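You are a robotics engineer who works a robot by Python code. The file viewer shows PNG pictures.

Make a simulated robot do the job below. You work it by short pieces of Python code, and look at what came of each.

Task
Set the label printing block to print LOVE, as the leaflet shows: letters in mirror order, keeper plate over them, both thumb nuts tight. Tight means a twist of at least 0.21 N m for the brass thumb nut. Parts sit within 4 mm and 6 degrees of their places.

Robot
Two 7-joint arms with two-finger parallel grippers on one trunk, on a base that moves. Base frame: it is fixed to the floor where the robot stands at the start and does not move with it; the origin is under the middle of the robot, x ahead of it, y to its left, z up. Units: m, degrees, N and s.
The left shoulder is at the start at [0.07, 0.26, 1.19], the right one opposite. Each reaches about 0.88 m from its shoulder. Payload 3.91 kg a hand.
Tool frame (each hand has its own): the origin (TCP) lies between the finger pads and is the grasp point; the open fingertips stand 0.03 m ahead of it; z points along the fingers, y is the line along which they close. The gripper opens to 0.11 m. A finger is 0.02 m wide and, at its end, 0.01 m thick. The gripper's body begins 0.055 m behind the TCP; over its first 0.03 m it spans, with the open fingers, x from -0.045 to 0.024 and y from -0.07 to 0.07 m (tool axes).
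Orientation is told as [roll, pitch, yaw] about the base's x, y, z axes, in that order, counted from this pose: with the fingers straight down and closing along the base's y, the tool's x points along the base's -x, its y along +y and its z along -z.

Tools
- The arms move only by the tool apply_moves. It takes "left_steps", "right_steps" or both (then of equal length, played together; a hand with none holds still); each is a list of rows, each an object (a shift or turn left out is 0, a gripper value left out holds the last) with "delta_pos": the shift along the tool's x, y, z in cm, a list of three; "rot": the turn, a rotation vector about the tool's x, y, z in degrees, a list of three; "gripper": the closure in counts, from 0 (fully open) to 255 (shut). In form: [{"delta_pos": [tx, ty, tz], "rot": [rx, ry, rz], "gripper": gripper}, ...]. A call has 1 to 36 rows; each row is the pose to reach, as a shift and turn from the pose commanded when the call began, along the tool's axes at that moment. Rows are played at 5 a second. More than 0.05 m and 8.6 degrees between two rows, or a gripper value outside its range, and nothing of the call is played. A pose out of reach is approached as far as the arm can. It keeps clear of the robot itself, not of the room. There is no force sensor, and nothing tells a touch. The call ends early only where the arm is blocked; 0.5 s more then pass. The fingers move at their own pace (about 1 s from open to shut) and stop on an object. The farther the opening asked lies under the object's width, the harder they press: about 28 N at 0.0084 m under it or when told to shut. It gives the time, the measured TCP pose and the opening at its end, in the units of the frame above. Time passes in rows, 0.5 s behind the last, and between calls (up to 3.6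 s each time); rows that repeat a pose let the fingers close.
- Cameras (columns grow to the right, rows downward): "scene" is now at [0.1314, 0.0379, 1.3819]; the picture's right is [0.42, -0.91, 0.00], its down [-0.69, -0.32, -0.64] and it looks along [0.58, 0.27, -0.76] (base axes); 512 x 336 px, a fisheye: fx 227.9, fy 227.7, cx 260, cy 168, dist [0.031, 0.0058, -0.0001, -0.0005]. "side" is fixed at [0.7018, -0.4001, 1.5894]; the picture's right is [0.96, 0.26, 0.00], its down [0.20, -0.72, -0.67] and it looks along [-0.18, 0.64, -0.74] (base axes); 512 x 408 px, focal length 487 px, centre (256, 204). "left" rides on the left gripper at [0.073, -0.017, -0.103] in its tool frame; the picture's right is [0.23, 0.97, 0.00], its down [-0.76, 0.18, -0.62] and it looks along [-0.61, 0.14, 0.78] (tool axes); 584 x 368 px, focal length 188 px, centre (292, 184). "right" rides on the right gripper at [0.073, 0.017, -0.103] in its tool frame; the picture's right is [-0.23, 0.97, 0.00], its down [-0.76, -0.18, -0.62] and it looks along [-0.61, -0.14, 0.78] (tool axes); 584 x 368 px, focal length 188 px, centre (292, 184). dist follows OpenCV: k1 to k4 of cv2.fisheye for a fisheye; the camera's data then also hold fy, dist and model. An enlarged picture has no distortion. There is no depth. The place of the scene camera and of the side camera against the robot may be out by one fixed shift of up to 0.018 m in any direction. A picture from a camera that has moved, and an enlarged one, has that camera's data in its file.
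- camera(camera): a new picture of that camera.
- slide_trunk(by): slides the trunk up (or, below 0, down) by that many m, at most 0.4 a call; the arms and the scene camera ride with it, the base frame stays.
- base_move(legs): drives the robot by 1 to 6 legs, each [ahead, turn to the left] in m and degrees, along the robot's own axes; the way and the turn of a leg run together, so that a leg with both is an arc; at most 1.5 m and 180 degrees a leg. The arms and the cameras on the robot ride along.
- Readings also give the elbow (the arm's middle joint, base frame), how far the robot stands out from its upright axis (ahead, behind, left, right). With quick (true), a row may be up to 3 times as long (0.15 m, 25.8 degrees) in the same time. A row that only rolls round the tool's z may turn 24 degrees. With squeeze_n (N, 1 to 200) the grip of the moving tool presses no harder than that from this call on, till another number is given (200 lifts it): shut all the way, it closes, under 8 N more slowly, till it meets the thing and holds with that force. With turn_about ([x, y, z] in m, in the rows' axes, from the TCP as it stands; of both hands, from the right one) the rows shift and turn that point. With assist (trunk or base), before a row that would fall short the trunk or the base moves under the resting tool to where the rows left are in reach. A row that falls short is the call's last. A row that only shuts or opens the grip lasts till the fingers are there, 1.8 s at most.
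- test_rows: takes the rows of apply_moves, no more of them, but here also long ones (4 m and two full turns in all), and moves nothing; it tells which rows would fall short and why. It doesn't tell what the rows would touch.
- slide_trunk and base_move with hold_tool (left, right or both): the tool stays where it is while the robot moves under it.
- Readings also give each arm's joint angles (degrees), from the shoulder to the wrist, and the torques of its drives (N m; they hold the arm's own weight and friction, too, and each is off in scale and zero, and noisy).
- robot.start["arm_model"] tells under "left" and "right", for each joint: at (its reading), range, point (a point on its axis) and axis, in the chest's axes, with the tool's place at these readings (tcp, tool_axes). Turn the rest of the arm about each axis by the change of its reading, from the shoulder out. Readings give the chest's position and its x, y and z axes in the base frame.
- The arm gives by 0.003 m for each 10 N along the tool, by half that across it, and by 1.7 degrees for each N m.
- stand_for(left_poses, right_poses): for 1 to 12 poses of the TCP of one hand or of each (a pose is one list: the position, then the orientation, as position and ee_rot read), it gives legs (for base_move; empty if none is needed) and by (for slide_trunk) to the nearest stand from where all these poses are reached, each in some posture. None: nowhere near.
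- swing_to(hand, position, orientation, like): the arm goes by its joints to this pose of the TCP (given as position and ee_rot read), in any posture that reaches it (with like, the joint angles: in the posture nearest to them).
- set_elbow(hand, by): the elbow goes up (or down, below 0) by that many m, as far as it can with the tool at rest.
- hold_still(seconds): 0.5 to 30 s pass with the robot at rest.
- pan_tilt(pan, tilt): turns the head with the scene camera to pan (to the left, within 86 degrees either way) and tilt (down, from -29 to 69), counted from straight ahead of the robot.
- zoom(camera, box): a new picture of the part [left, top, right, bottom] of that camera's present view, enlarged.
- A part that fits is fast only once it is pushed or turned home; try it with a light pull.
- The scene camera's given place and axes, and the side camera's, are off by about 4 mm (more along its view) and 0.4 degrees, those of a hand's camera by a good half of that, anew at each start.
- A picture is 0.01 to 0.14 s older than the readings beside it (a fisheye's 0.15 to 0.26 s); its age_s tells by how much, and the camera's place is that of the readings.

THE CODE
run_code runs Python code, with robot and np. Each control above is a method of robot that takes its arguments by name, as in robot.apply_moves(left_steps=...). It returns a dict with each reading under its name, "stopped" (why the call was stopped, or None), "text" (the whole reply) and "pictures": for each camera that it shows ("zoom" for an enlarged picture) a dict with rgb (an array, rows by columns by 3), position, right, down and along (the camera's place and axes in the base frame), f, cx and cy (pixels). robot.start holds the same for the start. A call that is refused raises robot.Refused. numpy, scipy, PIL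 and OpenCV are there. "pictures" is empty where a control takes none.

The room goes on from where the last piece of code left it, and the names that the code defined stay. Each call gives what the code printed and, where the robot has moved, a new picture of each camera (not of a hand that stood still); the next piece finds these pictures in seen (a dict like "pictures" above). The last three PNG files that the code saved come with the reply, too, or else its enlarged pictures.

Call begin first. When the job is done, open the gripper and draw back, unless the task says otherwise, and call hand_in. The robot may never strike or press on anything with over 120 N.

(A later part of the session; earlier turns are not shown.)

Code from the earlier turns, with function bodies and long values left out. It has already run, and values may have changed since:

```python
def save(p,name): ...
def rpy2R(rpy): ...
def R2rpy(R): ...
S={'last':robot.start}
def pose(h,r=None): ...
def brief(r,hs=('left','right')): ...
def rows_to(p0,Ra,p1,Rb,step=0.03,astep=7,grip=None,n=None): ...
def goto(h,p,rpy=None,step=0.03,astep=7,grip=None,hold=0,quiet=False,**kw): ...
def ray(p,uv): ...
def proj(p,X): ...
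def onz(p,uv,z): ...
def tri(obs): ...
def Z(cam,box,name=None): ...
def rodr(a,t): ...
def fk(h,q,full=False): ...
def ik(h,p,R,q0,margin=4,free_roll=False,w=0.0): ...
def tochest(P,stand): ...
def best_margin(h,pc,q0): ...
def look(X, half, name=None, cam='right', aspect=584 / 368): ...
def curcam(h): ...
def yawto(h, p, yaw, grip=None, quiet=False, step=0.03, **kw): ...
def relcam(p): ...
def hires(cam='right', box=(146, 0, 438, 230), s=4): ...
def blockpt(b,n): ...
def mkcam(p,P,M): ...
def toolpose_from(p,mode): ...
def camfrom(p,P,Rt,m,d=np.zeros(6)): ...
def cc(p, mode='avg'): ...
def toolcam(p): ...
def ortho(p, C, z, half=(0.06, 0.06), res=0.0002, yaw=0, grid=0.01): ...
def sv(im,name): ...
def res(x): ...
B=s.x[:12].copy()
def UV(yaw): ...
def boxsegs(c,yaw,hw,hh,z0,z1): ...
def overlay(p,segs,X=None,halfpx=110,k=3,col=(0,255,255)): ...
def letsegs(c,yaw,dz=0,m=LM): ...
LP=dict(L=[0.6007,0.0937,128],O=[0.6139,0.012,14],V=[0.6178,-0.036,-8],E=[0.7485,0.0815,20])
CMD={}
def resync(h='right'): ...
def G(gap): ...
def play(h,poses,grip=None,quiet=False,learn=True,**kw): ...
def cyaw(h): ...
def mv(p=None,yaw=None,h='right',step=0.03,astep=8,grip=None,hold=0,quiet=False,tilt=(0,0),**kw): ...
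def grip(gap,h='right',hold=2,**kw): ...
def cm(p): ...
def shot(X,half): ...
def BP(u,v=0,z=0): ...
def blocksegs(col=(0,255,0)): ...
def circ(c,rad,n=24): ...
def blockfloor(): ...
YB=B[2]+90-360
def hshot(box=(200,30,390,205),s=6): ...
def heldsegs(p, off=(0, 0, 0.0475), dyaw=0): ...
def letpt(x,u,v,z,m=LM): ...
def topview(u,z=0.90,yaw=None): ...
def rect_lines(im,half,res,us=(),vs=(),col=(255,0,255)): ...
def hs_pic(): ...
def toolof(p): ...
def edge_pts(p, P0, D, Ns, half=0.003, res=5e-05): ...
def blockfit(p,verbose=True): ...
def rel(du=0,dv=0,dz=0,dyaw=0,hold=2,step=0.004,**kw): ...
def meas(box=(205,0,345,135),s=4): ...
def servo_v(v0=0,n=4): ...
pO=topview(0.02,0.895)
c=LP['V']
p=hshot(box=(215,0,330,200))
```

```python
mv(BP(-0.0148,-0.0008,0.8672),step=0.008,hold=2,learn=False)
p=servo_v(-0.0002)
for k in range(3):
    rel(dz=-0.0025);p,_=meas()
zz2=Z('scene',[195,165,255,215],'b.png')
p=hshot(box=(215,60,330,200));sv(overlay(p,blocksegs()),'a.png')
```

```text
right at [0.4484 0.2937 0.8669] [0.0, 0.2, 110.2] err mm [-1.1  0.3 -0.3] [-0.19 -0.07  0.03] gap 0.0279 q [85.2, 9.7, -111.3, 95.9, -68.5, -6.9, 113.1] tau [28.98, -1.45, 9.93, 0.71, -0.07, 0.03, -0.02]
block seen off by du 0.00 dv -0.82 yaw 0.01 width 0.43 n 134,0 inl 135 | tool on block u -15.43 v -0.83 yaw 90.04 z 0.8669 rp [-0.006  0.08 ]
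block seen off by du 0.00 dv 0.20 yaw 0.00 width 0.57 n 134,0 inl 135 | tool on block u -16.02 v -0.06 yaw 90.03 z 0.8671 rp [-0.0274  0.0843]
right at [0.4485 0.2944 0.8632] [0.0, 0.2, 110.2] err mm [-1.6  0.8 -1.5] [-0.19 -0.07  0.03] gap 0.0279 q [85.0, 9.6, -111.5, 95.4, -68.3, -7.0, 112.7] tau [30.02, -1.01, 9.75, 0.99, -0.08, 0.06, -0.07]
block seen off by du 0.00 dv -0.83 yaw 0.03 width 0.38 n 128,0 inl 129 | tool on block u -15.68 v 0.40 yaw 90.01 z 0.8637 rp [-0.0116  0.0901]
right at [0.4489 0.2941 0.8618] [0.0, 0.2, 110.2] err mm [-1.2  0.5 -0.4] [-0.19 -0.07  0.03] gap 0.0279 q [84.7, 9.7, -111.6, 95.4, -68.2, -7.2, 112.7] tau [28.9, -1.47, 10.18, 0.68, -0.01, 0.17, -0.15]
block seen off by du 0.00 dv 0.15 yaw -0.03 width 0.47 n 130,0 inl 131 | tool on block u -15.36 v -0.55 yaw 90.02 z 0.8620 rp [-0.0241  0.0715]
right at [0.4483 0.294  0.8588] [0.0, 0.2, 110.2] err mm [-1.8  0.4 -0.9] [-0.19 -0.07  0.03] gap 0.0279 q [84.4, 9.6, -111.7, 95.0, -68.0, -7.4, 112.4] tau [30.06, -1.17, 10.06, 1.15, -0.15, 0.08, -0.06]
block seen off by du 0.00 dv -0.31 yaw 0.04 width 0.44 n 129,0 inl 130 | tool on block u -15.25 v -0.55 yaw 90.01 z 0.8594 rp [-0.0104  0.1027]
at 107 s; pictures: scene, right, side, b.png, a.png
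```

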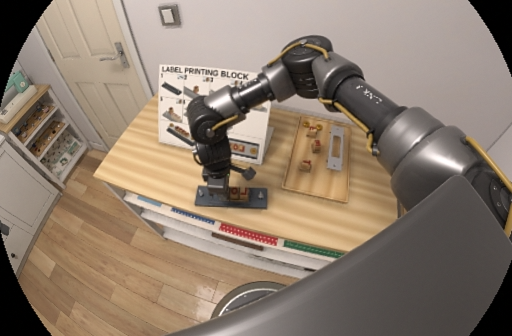

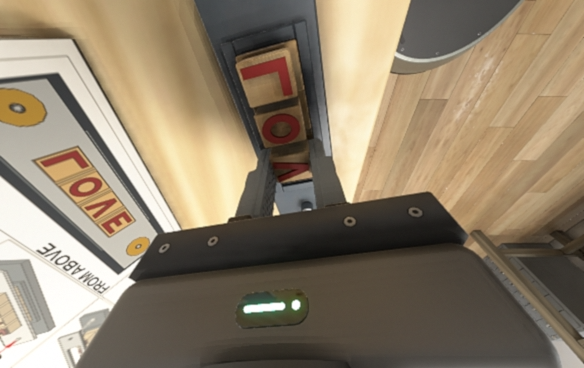

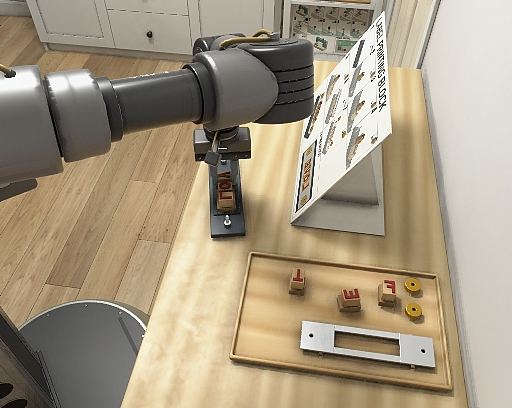

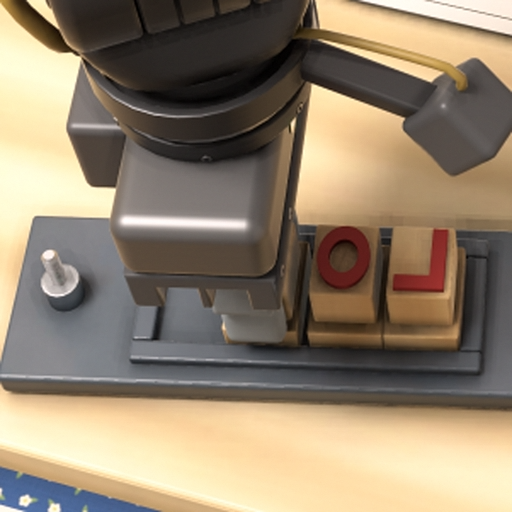

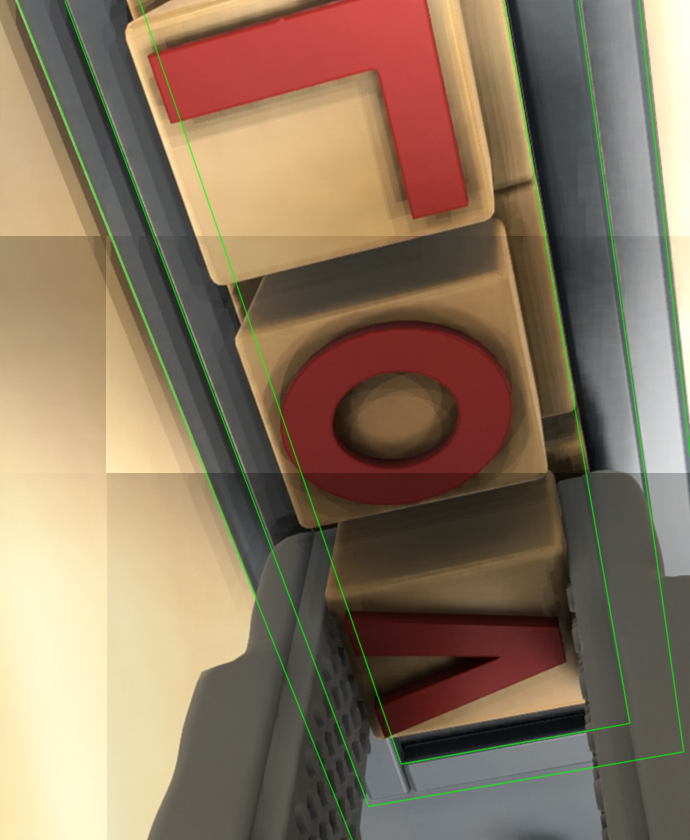

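```python
def tau(h='right'): return np.array(S['last'][h+'_joint torques'])
def slide_until(n=6,du=0.001):
    for k in range(n):
        rel(du=du,quiet=True);t=tau();d=S['last']['right_position']-BP(0)
        print('cmd u %.1f meas u %.1f'%((CMD['right'][0]-BP(0))@UV(B[2])[0]*1e3,d@UV(B[2])[0]*1e3),t)
        if t[4]<-0.45: return True
    return False
rel(du=0.0015)
print(slide_until())
p,_=meas()
zz2=Z('scene',[195,165,255,215],'b.png')
```

```text
right at [0.4493 0.2928 0.8599] [0.0, 0.2, 110.2] err mm [-1.3  0.6  0.2] [-0.19 -0.07  0.03] gap 0.0279 q [84.4, 9.7, -111.7, 95.2, -68.0, -7.5, 112.4] tau [29.43, -0.76, 9.97, 0.92, -0.12, 0.12, -0.05]
cmd u -12.3 meas u -12.4 [29.61 -1.13  9.9   0.95 -0.09  0.12 -0.1 ]
cmd u -11.3 meas u -12.7 [28.88 -0.65  8.76  1.29 -0.47  0.23 -0.11]
True
block seen off by du 0.00 dv -0.42 yaw 0.03 width 0.48 n 130,0 inl 131 | tool on block u -11.99 v -0.18 yaw 90.02 z 0.8598 rp [-0.0195  0.018 ]
at 109 s; pictures: scene, right, side, b.png
```

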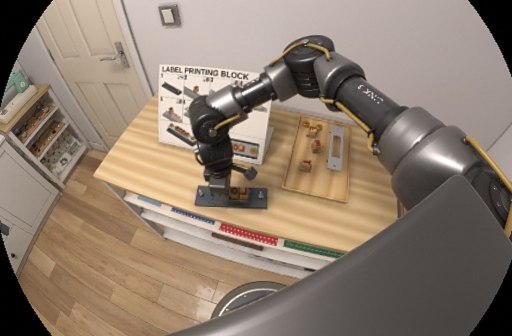

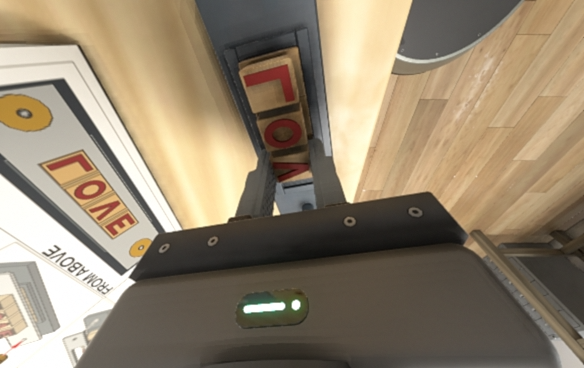

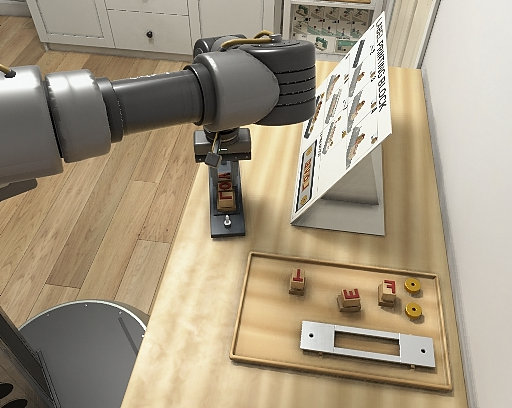

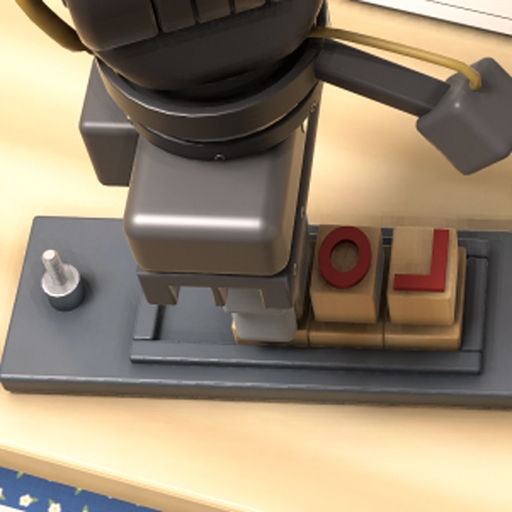

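```python
rel(du=-0.0003,dz=-0.0015)
grip(0.044,hold=3,learn=False)
rel(dz=0.04,step=0.012)
pV=topview(-0.035,0.895)
blockfit(pV)
sv(ortho(pV,BP(-0.035),0.8225,half=(0.05,0.03),res=0.0001,yaw=B[2])[0],'c.png')
c=LP['E']
mv(CMD['right'][0]+[0,0,0.04],quiet=True)
mv([0.62,0.08,0.935],quiet=True)
mv([c[0],c[1],0.935],c[2]+90-360,grip=G(0.044))
mv([c[0],c[1],0.882],hold=1)
p=shot([c[0],c[1],0.825],0.07);sv(overlay(p,letsegs(c,c[2])),'a.png')
sv(ortho(p,c,0.8415,half=(0.025,0.025),res=0.0001,yaw=c[2])[0],'b.png')
```

```text
right at [0.4507 0.2913 0.8587] [-0.1, 0.1, 110.2] err mm [-0.5  0.7  0.5] [-0.06 -0.13  0.03] gap 0.0279 q [84.3, 10.1, -111.7, 95.9, -67.9, -7.9, 112.5] tau [28.19, -1.03, 8.36, 1.69, -0.51, 0.46, -0.03]
right at [0.451  0.2909 0.8583] [-0.1, 0.1, 110.2] err mm [-0.2  0.3  0.1] [-0.06 -0.13  0.03] gap 0.044 q [84.3, 10.1, -111.7, 95.8, -67.9, -7.9, 112.5] tau [29.84, -1.27, 9.84, 1.2, -0.06, 0.11, -0.09]
right at [0.4512 0.2911 0.8986] [0.0, 0.1, 110.2] err mm [0.  0.5 0.4] [-0.09 -0.03  0.03] gap 0.044 q [89.4, 10.7, -110.7, 100.1, -69.7, -4.2, 116.0] tau [30.3, -0.49, 10.31, 0.62, -0.17, 0.01, -0.06]
block seen off by du 0.00 dv 1.19 yaw -0.05 width -0.67 n 88,0 inl 89 | tool on block u -110.12 v 16.55 yaw 90.08 z 0.8947 rp [-0.0492  0.0042]
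right at [0.7481 0.0837 0.936 ] [0.1, -0.1, 110.2] err mm [-0.4  2.2  1. ] [0.06 0.13 0.2 ] gap 0.044 q [101.1, 51.7, -122.7, 91.6, -65.8, 6.3, 66.4] tau [25.58, -2.78, 9.54, -0.3, -0.04, 0.01, -0.07]
right at [0.7506 0.082  0.8811] [0.0, 0.0, 110.1] err mm [ 2.1  0.5 -0.9] [0.   0.   0.08] gap 0.044 q [93.8, 50.2, -122.7, 87.4, -60.4, 3.7, 64.7] tau [27.17, -1.18, 9.1, -0.05, -0.08, -0.01, -0.05]
at 120 s; pictures: scene, right, side, c.png, a.png, b.png
```

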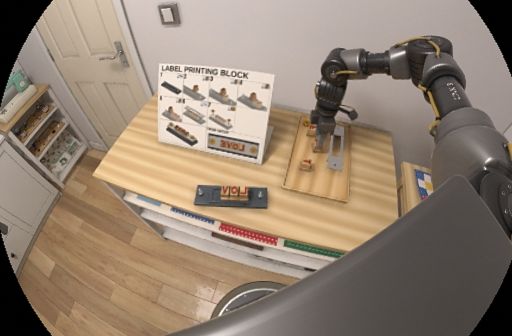

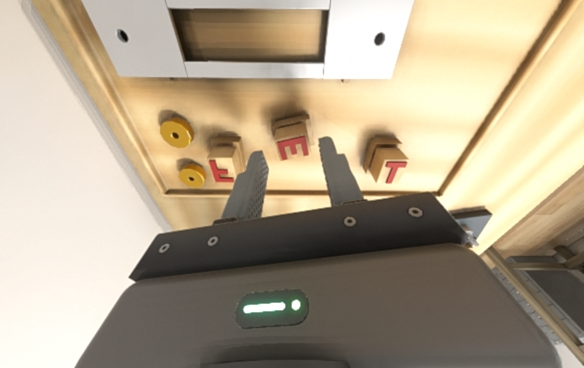

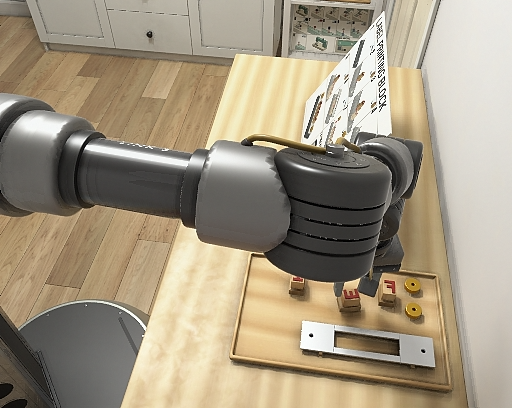

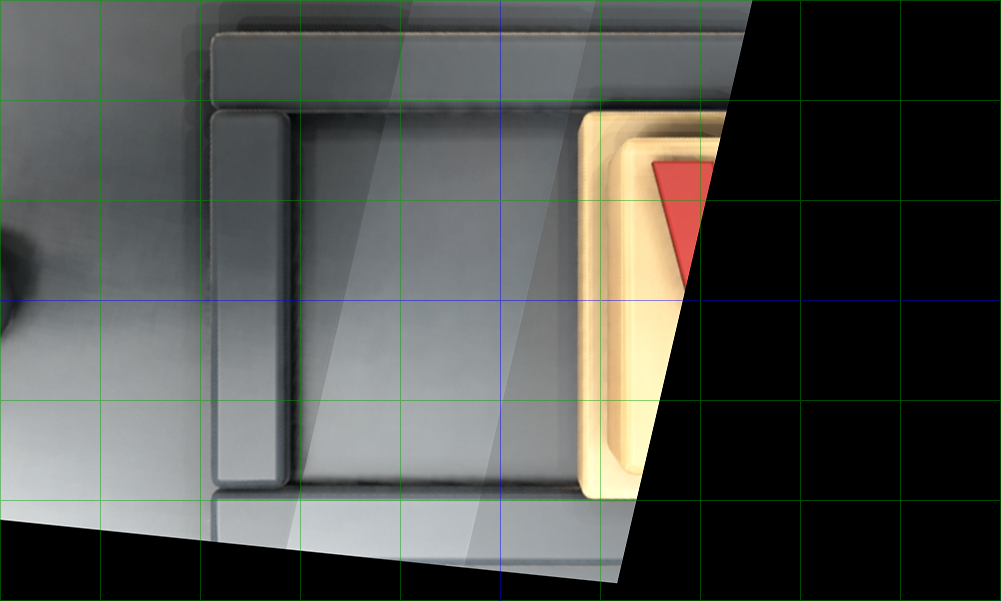

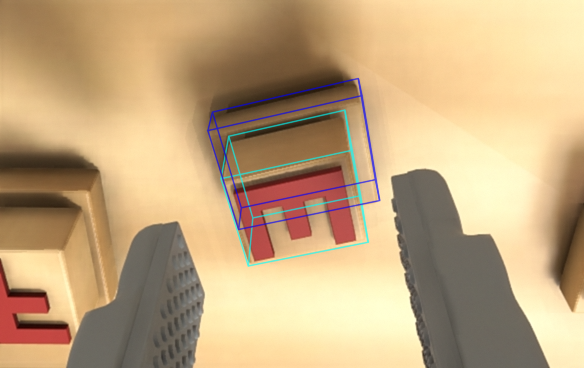

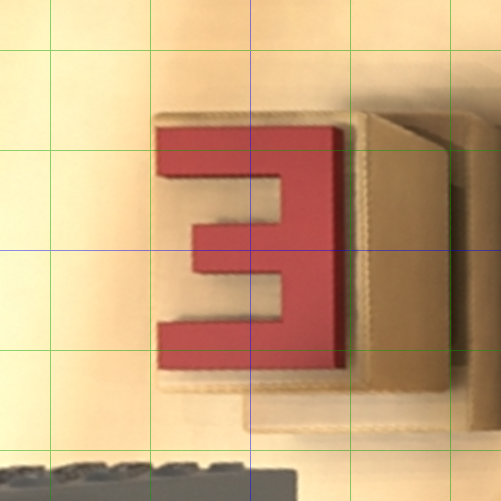

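```python
mv([c[0]-0.0005,c[1]+0.0003,0.8495],step=0.012,hold=1)
grip(0,hold=6)
mv([c[0],c[1],0.86],step=0.005,hold=1,quiet=True)
mv([c[0],c[1],0.935],step=0.015,hold=1)
p=hs_pic();sv(overlay(p,heldsegs(p,(0,0,0.0465))[0]),'b.png')
mv([0.60,0.10,0.935],quiet=True)
mv(BP(-0.043,0,0.935),YB)
mv(BP(-0.043,0,0.90),step=0.015,hold=1)
p=hshot(box=(215,0,330,200));blockfit(p)
sv(overlay(p,blocksegs()+heldsegs(p,(0,0,0.0465))[0]),'a.png')
```

```text
right at [0.7496 0.0828 0.8494] [0.1, 0.0, 110.1] err mm [ 1.6  1.  -0.1] [-0.03  0.09  0.07] gap 0.044 q [89.4, 49.0, -122.5, 84.5, -57.1, 2.6, 63.7] tau [27.32, -0.1, 9.02, 0.16, -0.05, -0.03, -0.1]
right at [0.7496 0.083  0.8495] [0.1, 0.0, 110.1] err mm [1.4 1.1 0. ] [-0.03  0.08  0.06] gap 0.0281 q [89.3, 48.9, -122.5, 84.4, -57.1, 2.6, 63.6] tau [26.69, -0.4, 8.8, -0.26, -0.07, 0.11, -0.08]
right at [0.7492 0.0808 0.9346] [0.1, 0.0, 110.1] err mm [ 0.7 -0.7 -0.4] [-0.03  0.09  0.05] gap 0.0281 q [99.7, 51.9, -121.6, 91.1, -65.9, 5.5, 66.0] tau [26.92, -2.4, 10.07, -0.08, -0.18, -0.01, -0.06]
right at [0.4391 0.3201 0.934 ] [-0.2, 0.0, 110.1] err mm [-1.5 -0.1 -1. ] [ 0.07 -0.19 -0.06] gap 0.0281 q [94.3, 6.8, -110.1, 97.0, -70.1, 1.9, 117.1] tau [29.67, -0.09, 10.29, 0.09, 0.01, 0.02, -0.09]
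right at [0.4404 0.32   0.8986] [-0.1, -0.1, 110.1] err mm [-0.2 -0.2 -1.4] [ 0.13 -0.06 -0.05] gap 0.0281 q [90.4, 6.2, -111.9, 94.2, -68.2, -1.2, 115.0] tau [30.06, -0.51, 9.84, 0.78, -0.01, 0.0, -0.04]
block seen off by du 0.00 dv -0.30 yaw -0.10 width 0.59 n 138,0 inl 139 | tool on block u -42.97 v 0.17 yaw 90.11 z 0.8994 rp [-0.0471 -0.0398]
at 131 s; pictures: scene, right, side, b.png, a.png
```

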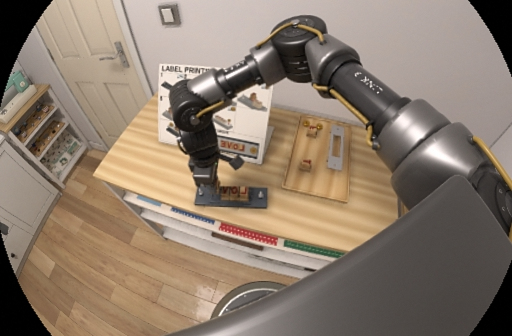

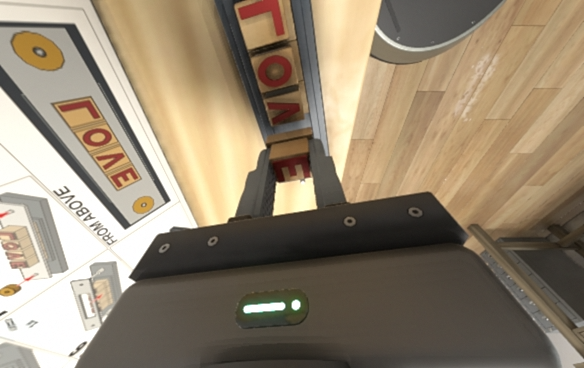

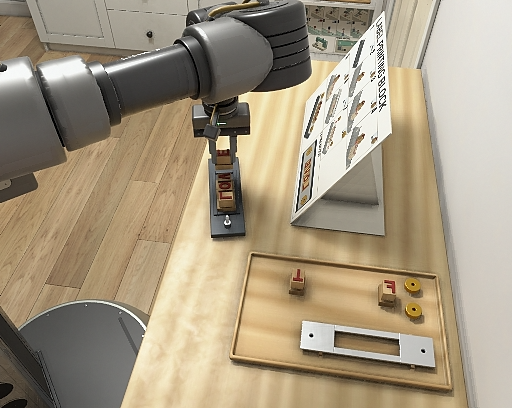

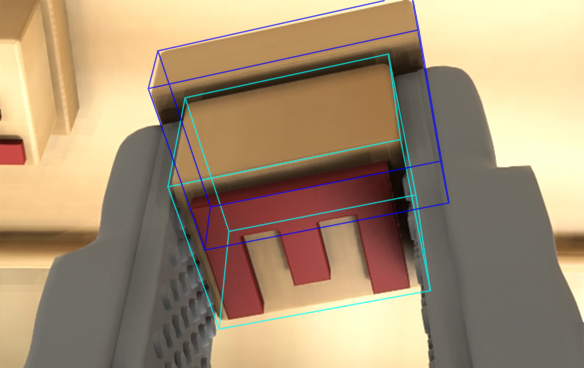

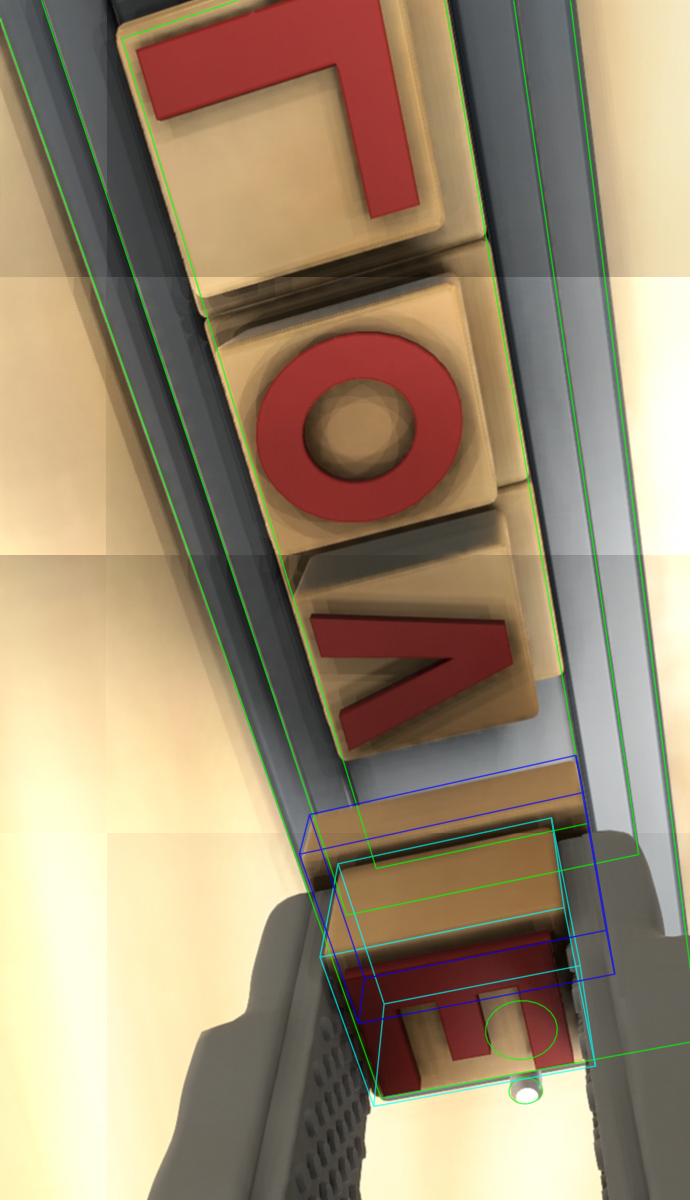

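```python
mv(BP(-0.043,-0.0003,0.868),step=0.008,hold=2,learn=False)
p=servo_v(-0.0003)
print(slide_until(n=5))
rel(du=-0.0012)
p=servo_v(-0.0003)
for k in range(3):
    rel(dz=-0.0025);p,_=meas()
    if tau()[0]<27.2: break
zz2=Z('scene',[190,165,250,215],'b.png')
p=hshot(box=(215,60,330,200));sv(overlay(p,blocksegs()),'a.png')
```

```text
right at [0.4408 0.3212 0.8683] [-0.2, -0.1, 110.1] err mm [0.5 1.1 0.3] [ 0.16 -0.15 -0.05] gap 0.0281 q [87.0, 5.5, -113.4, 91.1, -66.4, -3.5, 112.7] tau [29.22, -1.56, 9.7, 0.62, -0.03, 0.04, -0.14]
block seen off by du 0.00 dv -0.38 yaw -0.03 width 0.55 n 138,0 inl 139 | tool on block u -43.19 v 0.27 yaw 90.06 z 0.8684 rp [-0.0818 -0.0298]
block seen off by du 0.00 dv -0.62 yaw -0.02 width 0.59 n 138,0 inl 139 | tool on block u -43.27 v 0.30 yaw 90.05 z 0.8682 rp [-0.0416 -0.0257]
block seen off by du 0.00 dv -0.28 yaw -0.07 width 0.50 n 138,0 inl 139 | tool on block u -43.48 v -0.62 yaw 90.06 z 0.8676 rp [-0.0457 -0.0225]
block seen off by du 0.00 dv -0.06 yaw -0.06 width 0.48 n 139,0 inl 140 | tool on block u -43.84 v -0.59 yaw 90.07 z 0.8684 rp [-0.0473 -0.0816]
cmd u -42.0 meas u -42.0 [29.64 -0.86  9.79  0.61 -0.09  0.04 -0.05]
cmd u -41.0 meas u -40.7 [30.09 -1.17  9.93  0.34 -0.11  0.13 -0.09]
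cmd u -40.0 meas u -41.0 [29.7  -0.72  9.74  0.66 -0.16  0.17 -0.08]
cmd u -39.0 meas u -39.3 [29.15 -0.44  8.91  0.65 -0.34  0.09 -0.04]
cmd u -38.0 meas u -38.9 [29.17 -0.01  7.9   0.88 -0.76  0.37 -0.08]
True
right at [0.4423 0.3169 0.8673] [0.0, 0.0, 110.2] err mm [ 1.2  0.6 -0.7] [0.   0.   0.05] gap 0.0281 q [86.9, 5.9, -113.3, 91.7, -66.4, -3.8, 112.8] tau [30.15, -0.74, 9.25, 0.54, -0.33, 0.13, -0.09]
block seen off by du 0.00 dv -0.59 yaw -0.02 width 0.54 n 138,0 inl 139 | tool on block u -39.76 v 0.23 yaw 90.05 z 0.8677 rp [ 0.0102 -0.0022]
block seen off by du 0.00 dv -0.68 yaw -0.00 width 0.44 n 135,0 inl 136 | tool on block u -40.11 v -0.67 yaw 90.05 z 0.8670 rp [-0.0576 -0.0187]
block seen off by du 0.00 dv -0.60 yaw -0.01 width 0.44 n 135,0 inl 136 | tool on block u -39.95 v -0.64 yaw 90.11 z 0.8670 rp [-0.0613 -0.0829]
block seen off by du 0.00 dv -0.47 yaw 0.01 width 0.44 n 134,0 inl 135 | tool on block u -39.94 v -0.62 yaw 90.09 z 0.8669 rp [-0.0567 -0.0842]
right at [0.4415 0.3177 0.8647] [0.0, -0.1, 110.2] err mm [-0.   1.2 -0.8] [0.09 0.03 0.05] gap 0.0281 q [86.6, 5.9, -113.4, 91.4, -66.3, -4.0, 112.6] tau [29.16, -0.18, 9.01, 0.85, -0.33, 0.13, -0.09]
block seen off by du 0.00 dv -0.59 yaw -0.03 width 0.54 n 132,0 inl 133 | tool on block u -39.87 v 0.43 yaw 90.07 z 0.8651 rp [-0.0119 -0.0624]
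right at [0.4417 0.3164 0.8628] [0.0, -0.1, 110.2] err mm [ 0.2 -0.1 -0.2] [0.09 0.03 0.05] gap 0.0281 q [86.4, 5.9, -113.5, 91.2, -66.1, -4.2, 112.4] tau [29.23, -0.43, 8.35, 0.82, -0.51, 0.21, -0.04]
block seen off by du 0.00 dv -0.71 yaw -0.03 width 0.47 n 134,0 inl 135 | tool on block u -39.67 v 0.44 yaw 90.07 z 0.8628 rp [-0.0082 -0.109 ]
right at [0.4408 0.3171 0.8617] [0.0, -0.1, 110.2] err mm [-0.7  0.6  1.2] [0.09 0.03 0.05] gap 0.0281 q [86.1, 5.9, -113.6, 91.0, -66.0, -4.3, 112.2] tau [28.25, -0.82, 8.02, 0.51, -0.54, 0.27, -0.06]
block seen off by du 0.00 dv -0.39 yaw -0.03 width 0.62 n 134,0 inl 135 | tool on block u -40.19 v 0.30 yaw 90.06 z 0.8611 rp [-0.0241 -0.0752]
at 144 s; pictures: scene, right, side, b.png, a.png
```

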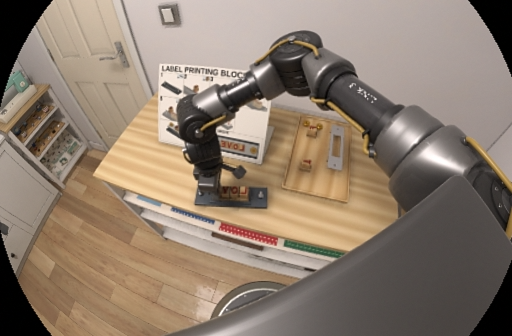

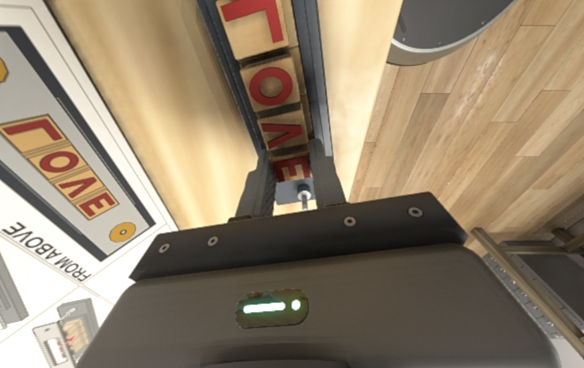

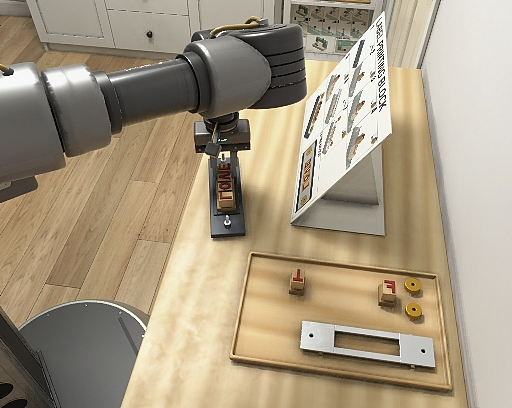

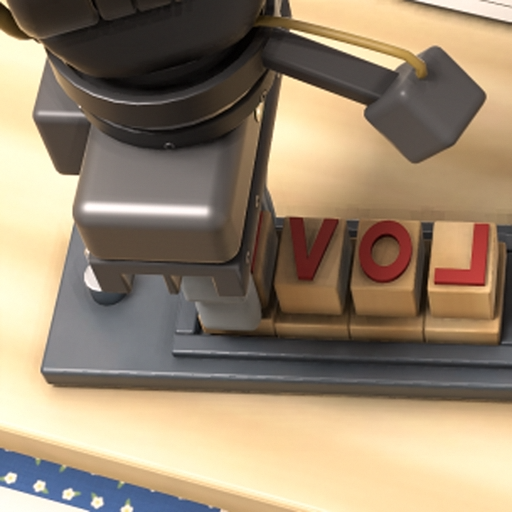

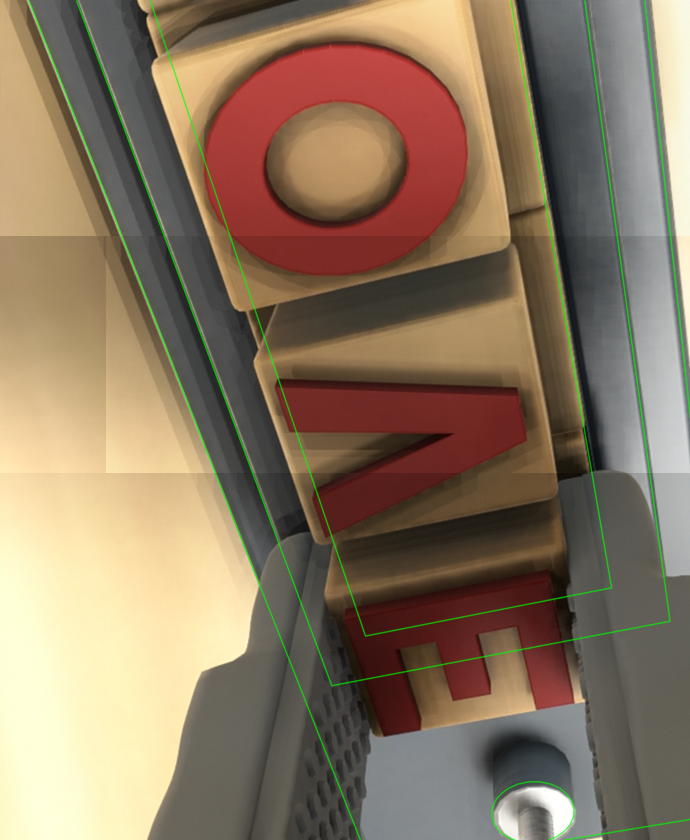

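```python
rel(du=-0.0008,dz=-0.0016)
grip(0.044,hold=3,learn=False)
rel(dz=0.05,step=0.012)
mv(BP(0,-0.03,0.91),YB+90,hold=1)
pA=hshot(box=(170,20,410,170),s=5);save(pA,'a.png')
sv(ortho(pA,BP(0),0.851,half=(0.11,0.035),res=0.0002,yaw=B[2])[0],'b.png')
```

```text
right at [0.4417 0.3166 0.8606] [0.0, 0.0, 110.2] err mm [ 0.4 -0.6  1.7] [0.   0.   0.05] gap 0.0281 q [85.9, 5.7, -113.7, 90.6, -66.0, -4.3, 112.1] tau [29.79, -1.11, 9.17, 0.72, -0.18, 0.11, -0.03]
right at [0.4416 0.3169 0.8604] [0.0, 0.0, 110.2] err mm [ 0.3 -0.3  1.5] [0.   0.   0.05] gap 0.044 q [85.9, 5.6, -113.7, 90.5, -66.0, -4.3, 112.0] tau [29.83, -1.38, 9.57, 0.69, -0.05, 0.11, -0.09]
right at [0.4415 0.3172 0.909 ] [0.0, 0.0, 110.2] err mm [ 0.2 -0.   0.1] [0.   0.   0.05] gap 0.044 q [91.4, 6.7, -111.1, 95.5, -69.0, -0.6, 115.7] tau [30.55, -0.3, 10.05, 0.24, -0.15, 0.14, -0.14]
right at [0.4265 0.2696 0.9092] [-0.1, 0.2, -159.6] err mm [-0.7  0.1 -0.8] [ 0.16 -0.15  0.24] gap 0.044 q [98.1, 7.3, -121.2, 109.3, -58.9, -2.1, 36.4] tau [27.85, 0.15, 8.77, 0.41, -0.01, 0.03, -0.13]
at 150 s; pictures: scene, right, side, a.png, b.png
```

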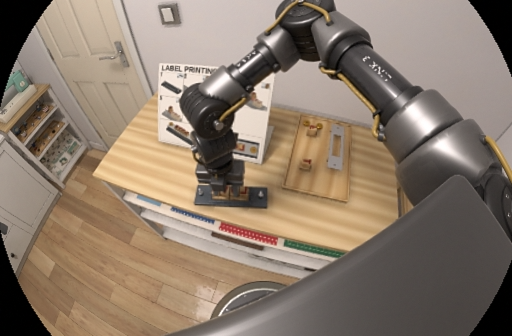

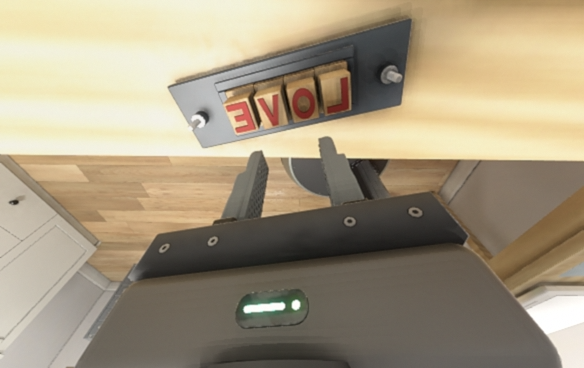

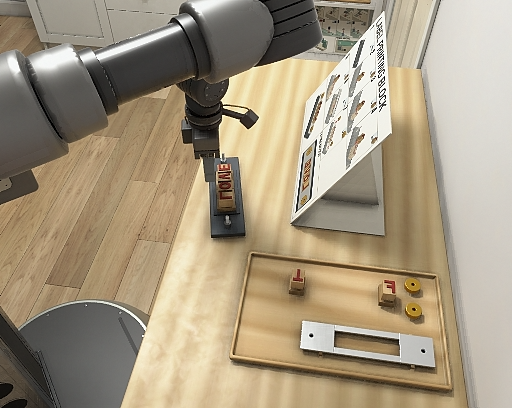

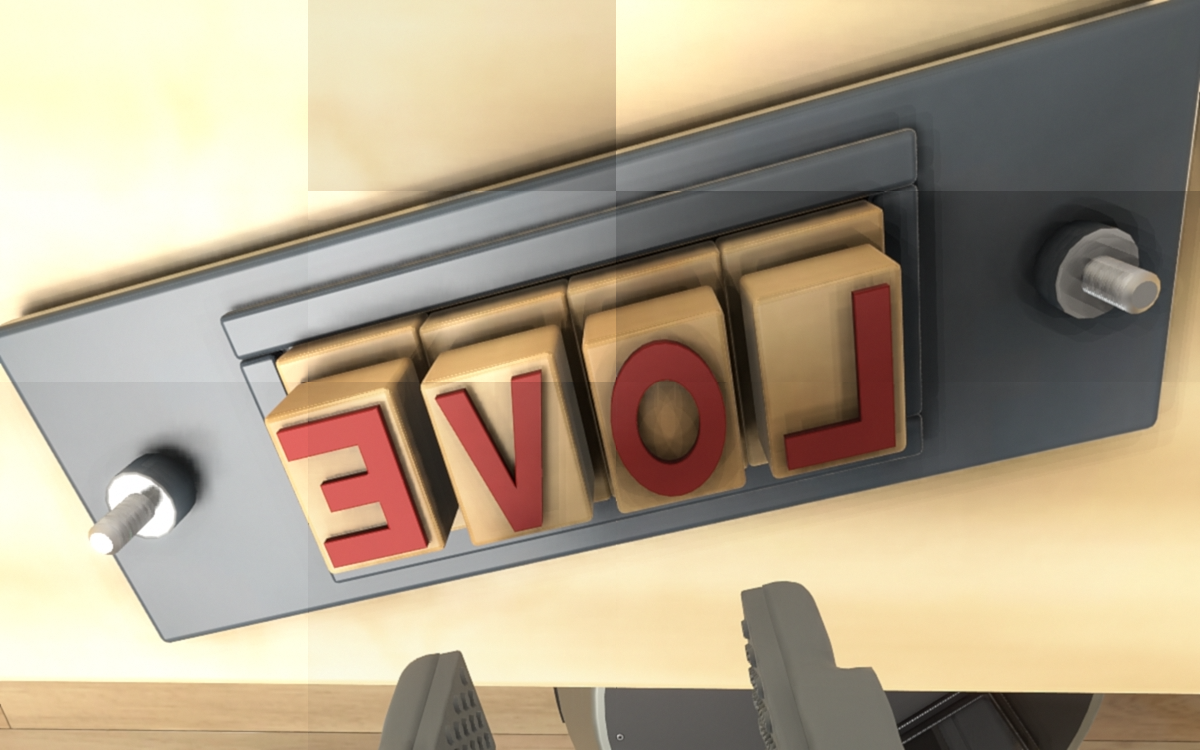

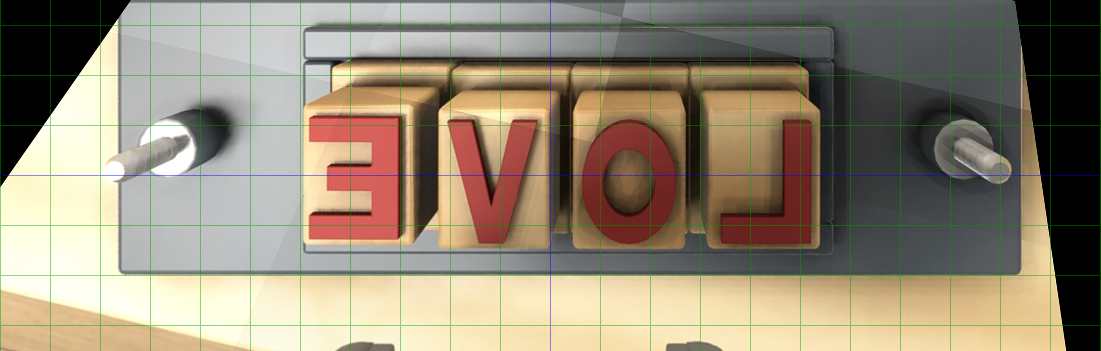

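```python
mv(CMD['right'][0]+[0,0,0.03],quiet=True)
mv([0.62,0.08,0.94],-230,quiet=True)
mv([0.785,0.045,0.92],-263.5,grip=G(0.11),hold=1)
p1=hshot(box=(110,0,450,200),s=4);save(p1,'a.png')
mv([0.785,-0.01,0.92],-83.5,hold=1)
p2=hshot(box=(110,0,450,200),s=4);save(p2,'b.png')
```

```text
right at [0.7847 0.0459 0.9211] [0.3, 0.0, 96.7] err mm [-0.3  0.9  1.1] [-0.03  0.3   0.2 ] gap 0.1095 q [100.7, 54.8, -125.0, 85.1, -64.3, 8.6, 71.0] tau [25.8, -2.83, 9.57, -0.36, 0.01, 0.0, 0.01]
right at [ 0.7845 -0.0108  0.92  ] [0.2, -0.1, -83.3] err mm [-0.5 -0.8  0. ] [-0.08 -0.21  0.2 ] gap 0.1095 q [102.8, 62.5, -126.7, 89.8, -64.7, 5.7, -112.5] tau [22.59, -3.82, 9.65, -0.11, 0.03, 0.04, -0.11]
at 161 s; pictures: scene, right, side, a.png, b.png
```

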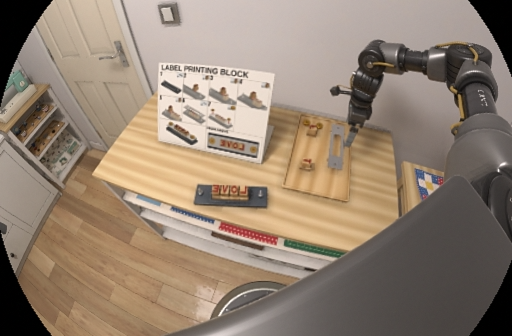

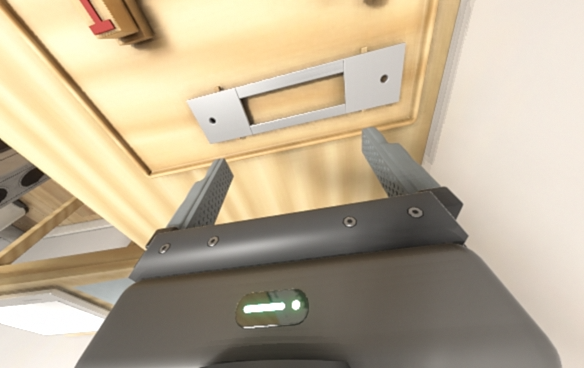

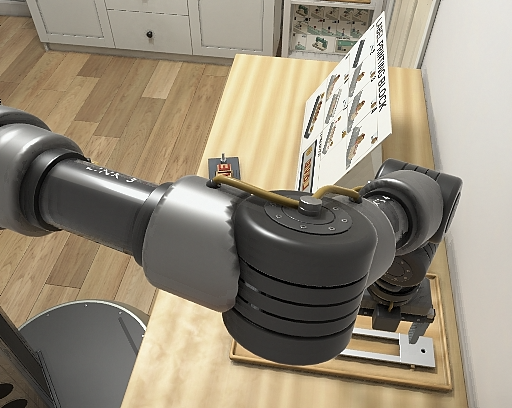

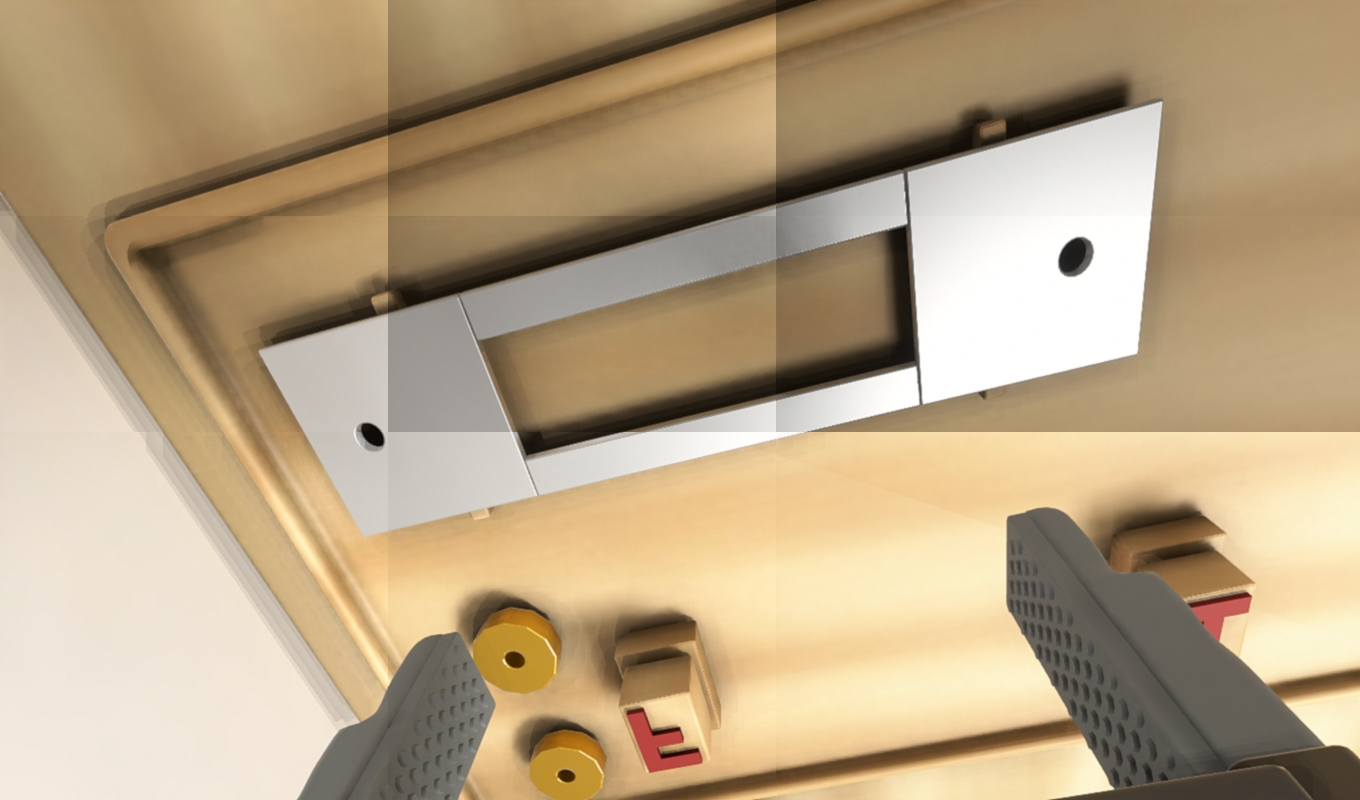

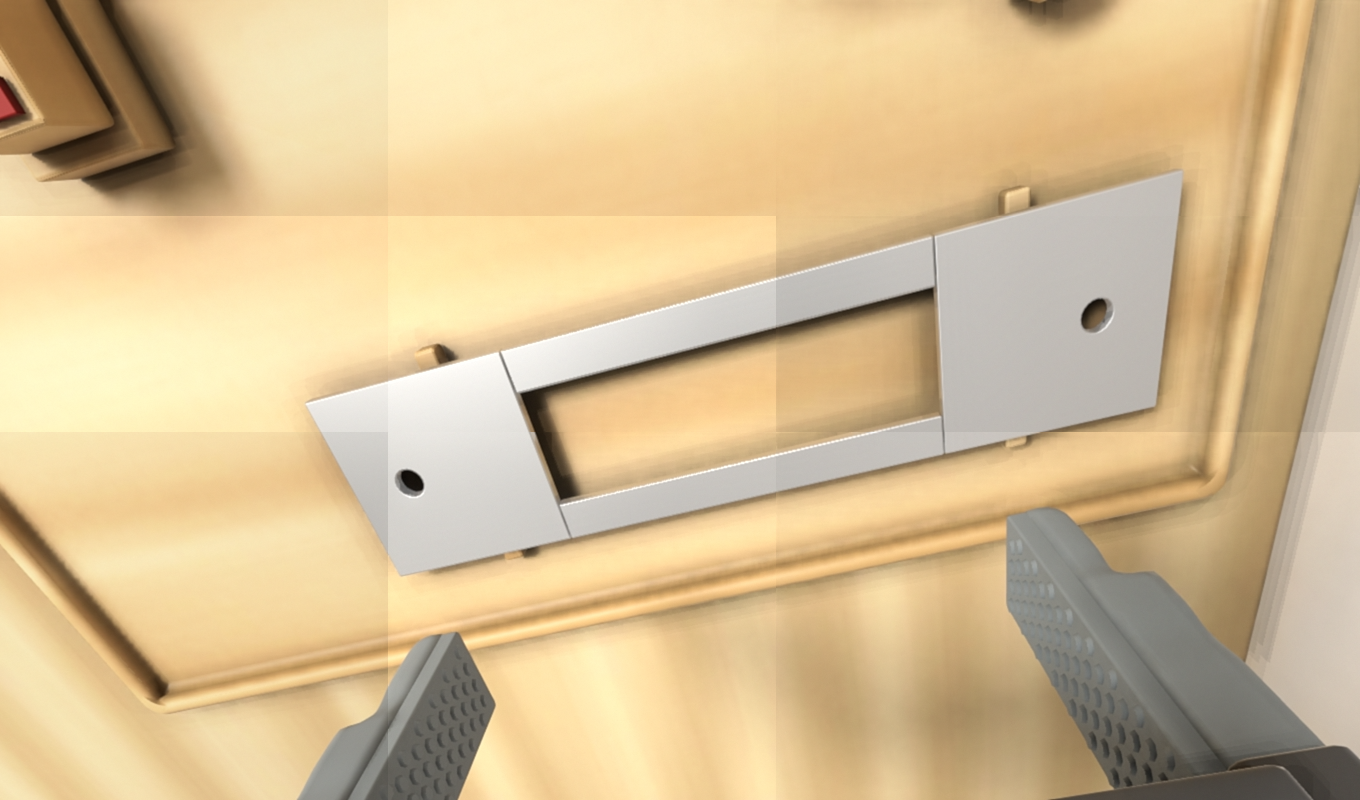

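```python
pp=dict(hF=((370,436),(1097,315)),hN=((1075,257),(410,483)),cFR=((259,351),(1156,406)),cFL=((364,536),(1182,171)),cNR=((1163,101),(401,576)),cNL=((1138,354),(306,404)),wFR=((478,340),(941,416)),wFL=((525,459),(935,287)),wNR=((907,225),(561,506)),wNL=((916,365),(518,393)))
PL={}
for n,(a,b) in pp.items():
    PL[n],e=tri([(p1,np.array(a)+.5),(p2,np.array(b)+.5)]);print(n,PL[n],e)
pc=np.mean([PL[k] for k in PL],0);d=PL['hF']-PL['hN'];pyaw=np.degrees(np.arctan2(d[1],d[0]));print(pc,pyaw,np.linalg.norm(d))
U,V=UV(pyaw)
for n in PL: print(n,((PL[n]-pc)@V*1e3).round(1),((PL[n]-pc)@U*1e3).round(1))
print('stick',tri([(p1,(480,514)),(p2,(1015,190))]),tri([(p1,(990,123)),(p2,(515,555))]))
print('tray corner',tri([(p1,(118,232)),(p2,(1215,485))]))
for uv in ((0,195),(355,720)): print('edge',onz(p1,uv,0.798))
for uv in ((1358,195),(1252,655)): print('edge',onz(p2,uv,0.798))
for uv in ((514,660),(566,776)): print('nut',onz(p1,uv,0.814),onz(p1,uv,0.816))
def chain(h='right',r=None):
    r=r or S['last'];Rc=np.array(r['chest axes']).T;pcx=np.array(r['chest position'])
    a,Bm,pts_,axs=fk(h,r[h+'_joint angles'],True);return pts_@Rc.T+pcx,axs@Rc.T
print(chain())
sd=robot.camera(camera='side')['pictures']['side']
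print(proj(sd,chain()[0]),proj(sd,np.array([PL['hF'],PL['hN'],BP(B[9],0,B[11]),BP(-B[9],0,B[11])])))
save(Z('side',[330,130,512,330]),'a.png')
```

```text
hF [0.8798 0.0218 0.815 ] [0.0002, 0.0002]
hN [0.697  0.0008 0.8162] [0.0, 0.0]
cFR [ 0.899  -0.0015  0.8155] [0.0002, 0.0002]
cFL [0.8928 0.0489 0.8156] [0.0002, 0.0002]
cNR [ 0.6837 -0.0261  0.8166] [0.0003, 0.0003]
cNL [0.6777 0.0239 0.8163] [0.0002, 0.0002]
wFR [0.843  0.0022 0.8155] [0.0002, 0.0002]
wFL [0.8396 0.0324 0.8155] [0.0002, 0.0002]
wNR [ 0.7371 -0.0101  0.8168] [0.0003, 0.0003]
wNL [0.7334 0.0203 0.8159] [0.0002, 0.0002]
[0.7883 0.0113 0.8159] 6.571400769859226 0.18395460658718132
hF 92.1 -0.0
hN -91.9 -0.0
cFR 108.5 25.4
cFL 108.1 -25.4
cNR -108.2 25.1
cNL -108.5 -25.2
wFR 53.3 15.2
wFL 53.4 -15.1
wNR -53.3 15.4
wNL -53.5 -15.3
stick (array([0.8592, 0.0489, 0.8079]), [0.0004, 0.0004]) (array([ 0.7175, -0.0264,  0.8091]), [0.0002, 0.0002])
tray corner (array([ 0.9262, -0.0292,  0.8054]), [0.0004, 0.0004])
edge [ 0.9549 -0.0394  0.798 ]
edge [0.9361 0.1258 0.798 ]
edge [0.9452 0.0379 0.798 ]
edge [ 0.9618 -0.0972  0.798 ]
nut [0.862  0.0967 0.814 ] [0.8612 0.0955 0.816 ]
nut [0.8574 0.149  0.814 ] [0.8566 0.1473 0.816 ]
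(array([[ 0.2546, -0.0755,  1.2577],
       [ 0.3079, -0.1244,  1.2576],
       [ 0.4167, -0.1549,  1.2692],
       [ 0.6793, -0.1992,  1.2831],
       [ 0.776 , -0.0084,  1.1877],
       [ 0.7837, -0.0106,  1.1106],
       [ 0.784 , -0.0107,  1.0556]]), array([[ 0.737 , -0.6759, -0.0002],
       [ 0.1497,  0.1634, -0.9751],
       [ 0.9581, -0.2678,  0.1022],
       [ 0.0261,  0.4364,  0.8994],
       [ 0.9571, -0.2707,  0.1036],
       [ 0.2722,  0.9623,  0.0003],
       [ 0.0042, -0.0009, -1.    ]]))
[[-59.7405 113.7656]
 [-47.7542 151.3151]
 [ 25.8525 184.3494]
 [297.8989 279.3876]
 [413.9228 205.4233]
 [405.0196 250.0799]
 [395.596  275.4632]] [[424.5318 352.5503]
 [314.7879 336.9098]
 [230.4229 219.9998]
 [226.1985 156.9302]]
at 161 s; pictures: a.png
```

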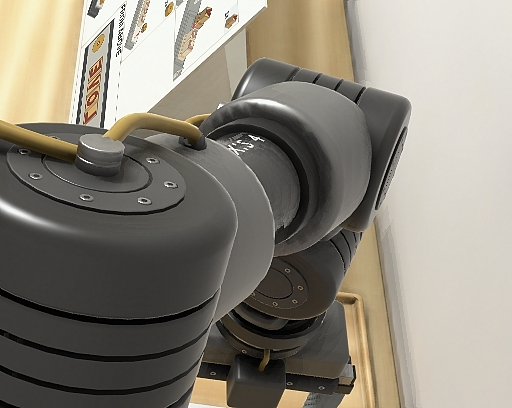

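```python
Up,Vp=UV(pyaw)
def platesegs(c,yaw,z,col=(255,0,255)):
    U,V=UV(yaw);c=np.array([c[0],c[1],z])
    s=boxsegs(c,yaw,0.0255,0.1095,None,z)+boxsegs(c,yaw,0.0154,0.054,None,z)+circ(c+0.093*V,0.0037)+circ(c-0.093*V,0.0037)
    return [x+(col,) for x in s]
gp=pc-0.012*Vp
mv([0.75,0.005,0.92],quiet=True)
mv(None,pyaw-360,grip=G(0.066))
mv([gp[0],gp[1],0.865],hold=1)
p=hshot(box=(200,0,380,210),s=5);sv(overlay(p,platesegs(pc,pyaw,0.8145)),'a.png')
```

```text
right at [0.7505 0.0057 0.9192] [-0.1, -0.1, 6.2] err mm [ 0.5  0.7 -0.8] [-0.09 -0.11 -0.37] gap 0.0658 q [82.1, 65.2, -94.2, 95.0, -79.1, -4.3, 160.7] tau [21.33, 0.64, 10.68, 0.66, -0.1, 0.04, -0.07]
right at [0.7769 0.0122 0.8637] [-0.1, 0.0, 6.6] err mm [ 0.5  2.3 -1.3] [-0.1  -0.01  0.07] gap 0.0658 q [78.9, 60.6, -100.3, 82.9, -69.7, -2.9, 153.2] tau [23.91, 2.44, 10.05, 0.74, -0.01, 0.01, -0.03]
at 170 s; pictures: scene, right, side, a.png
```

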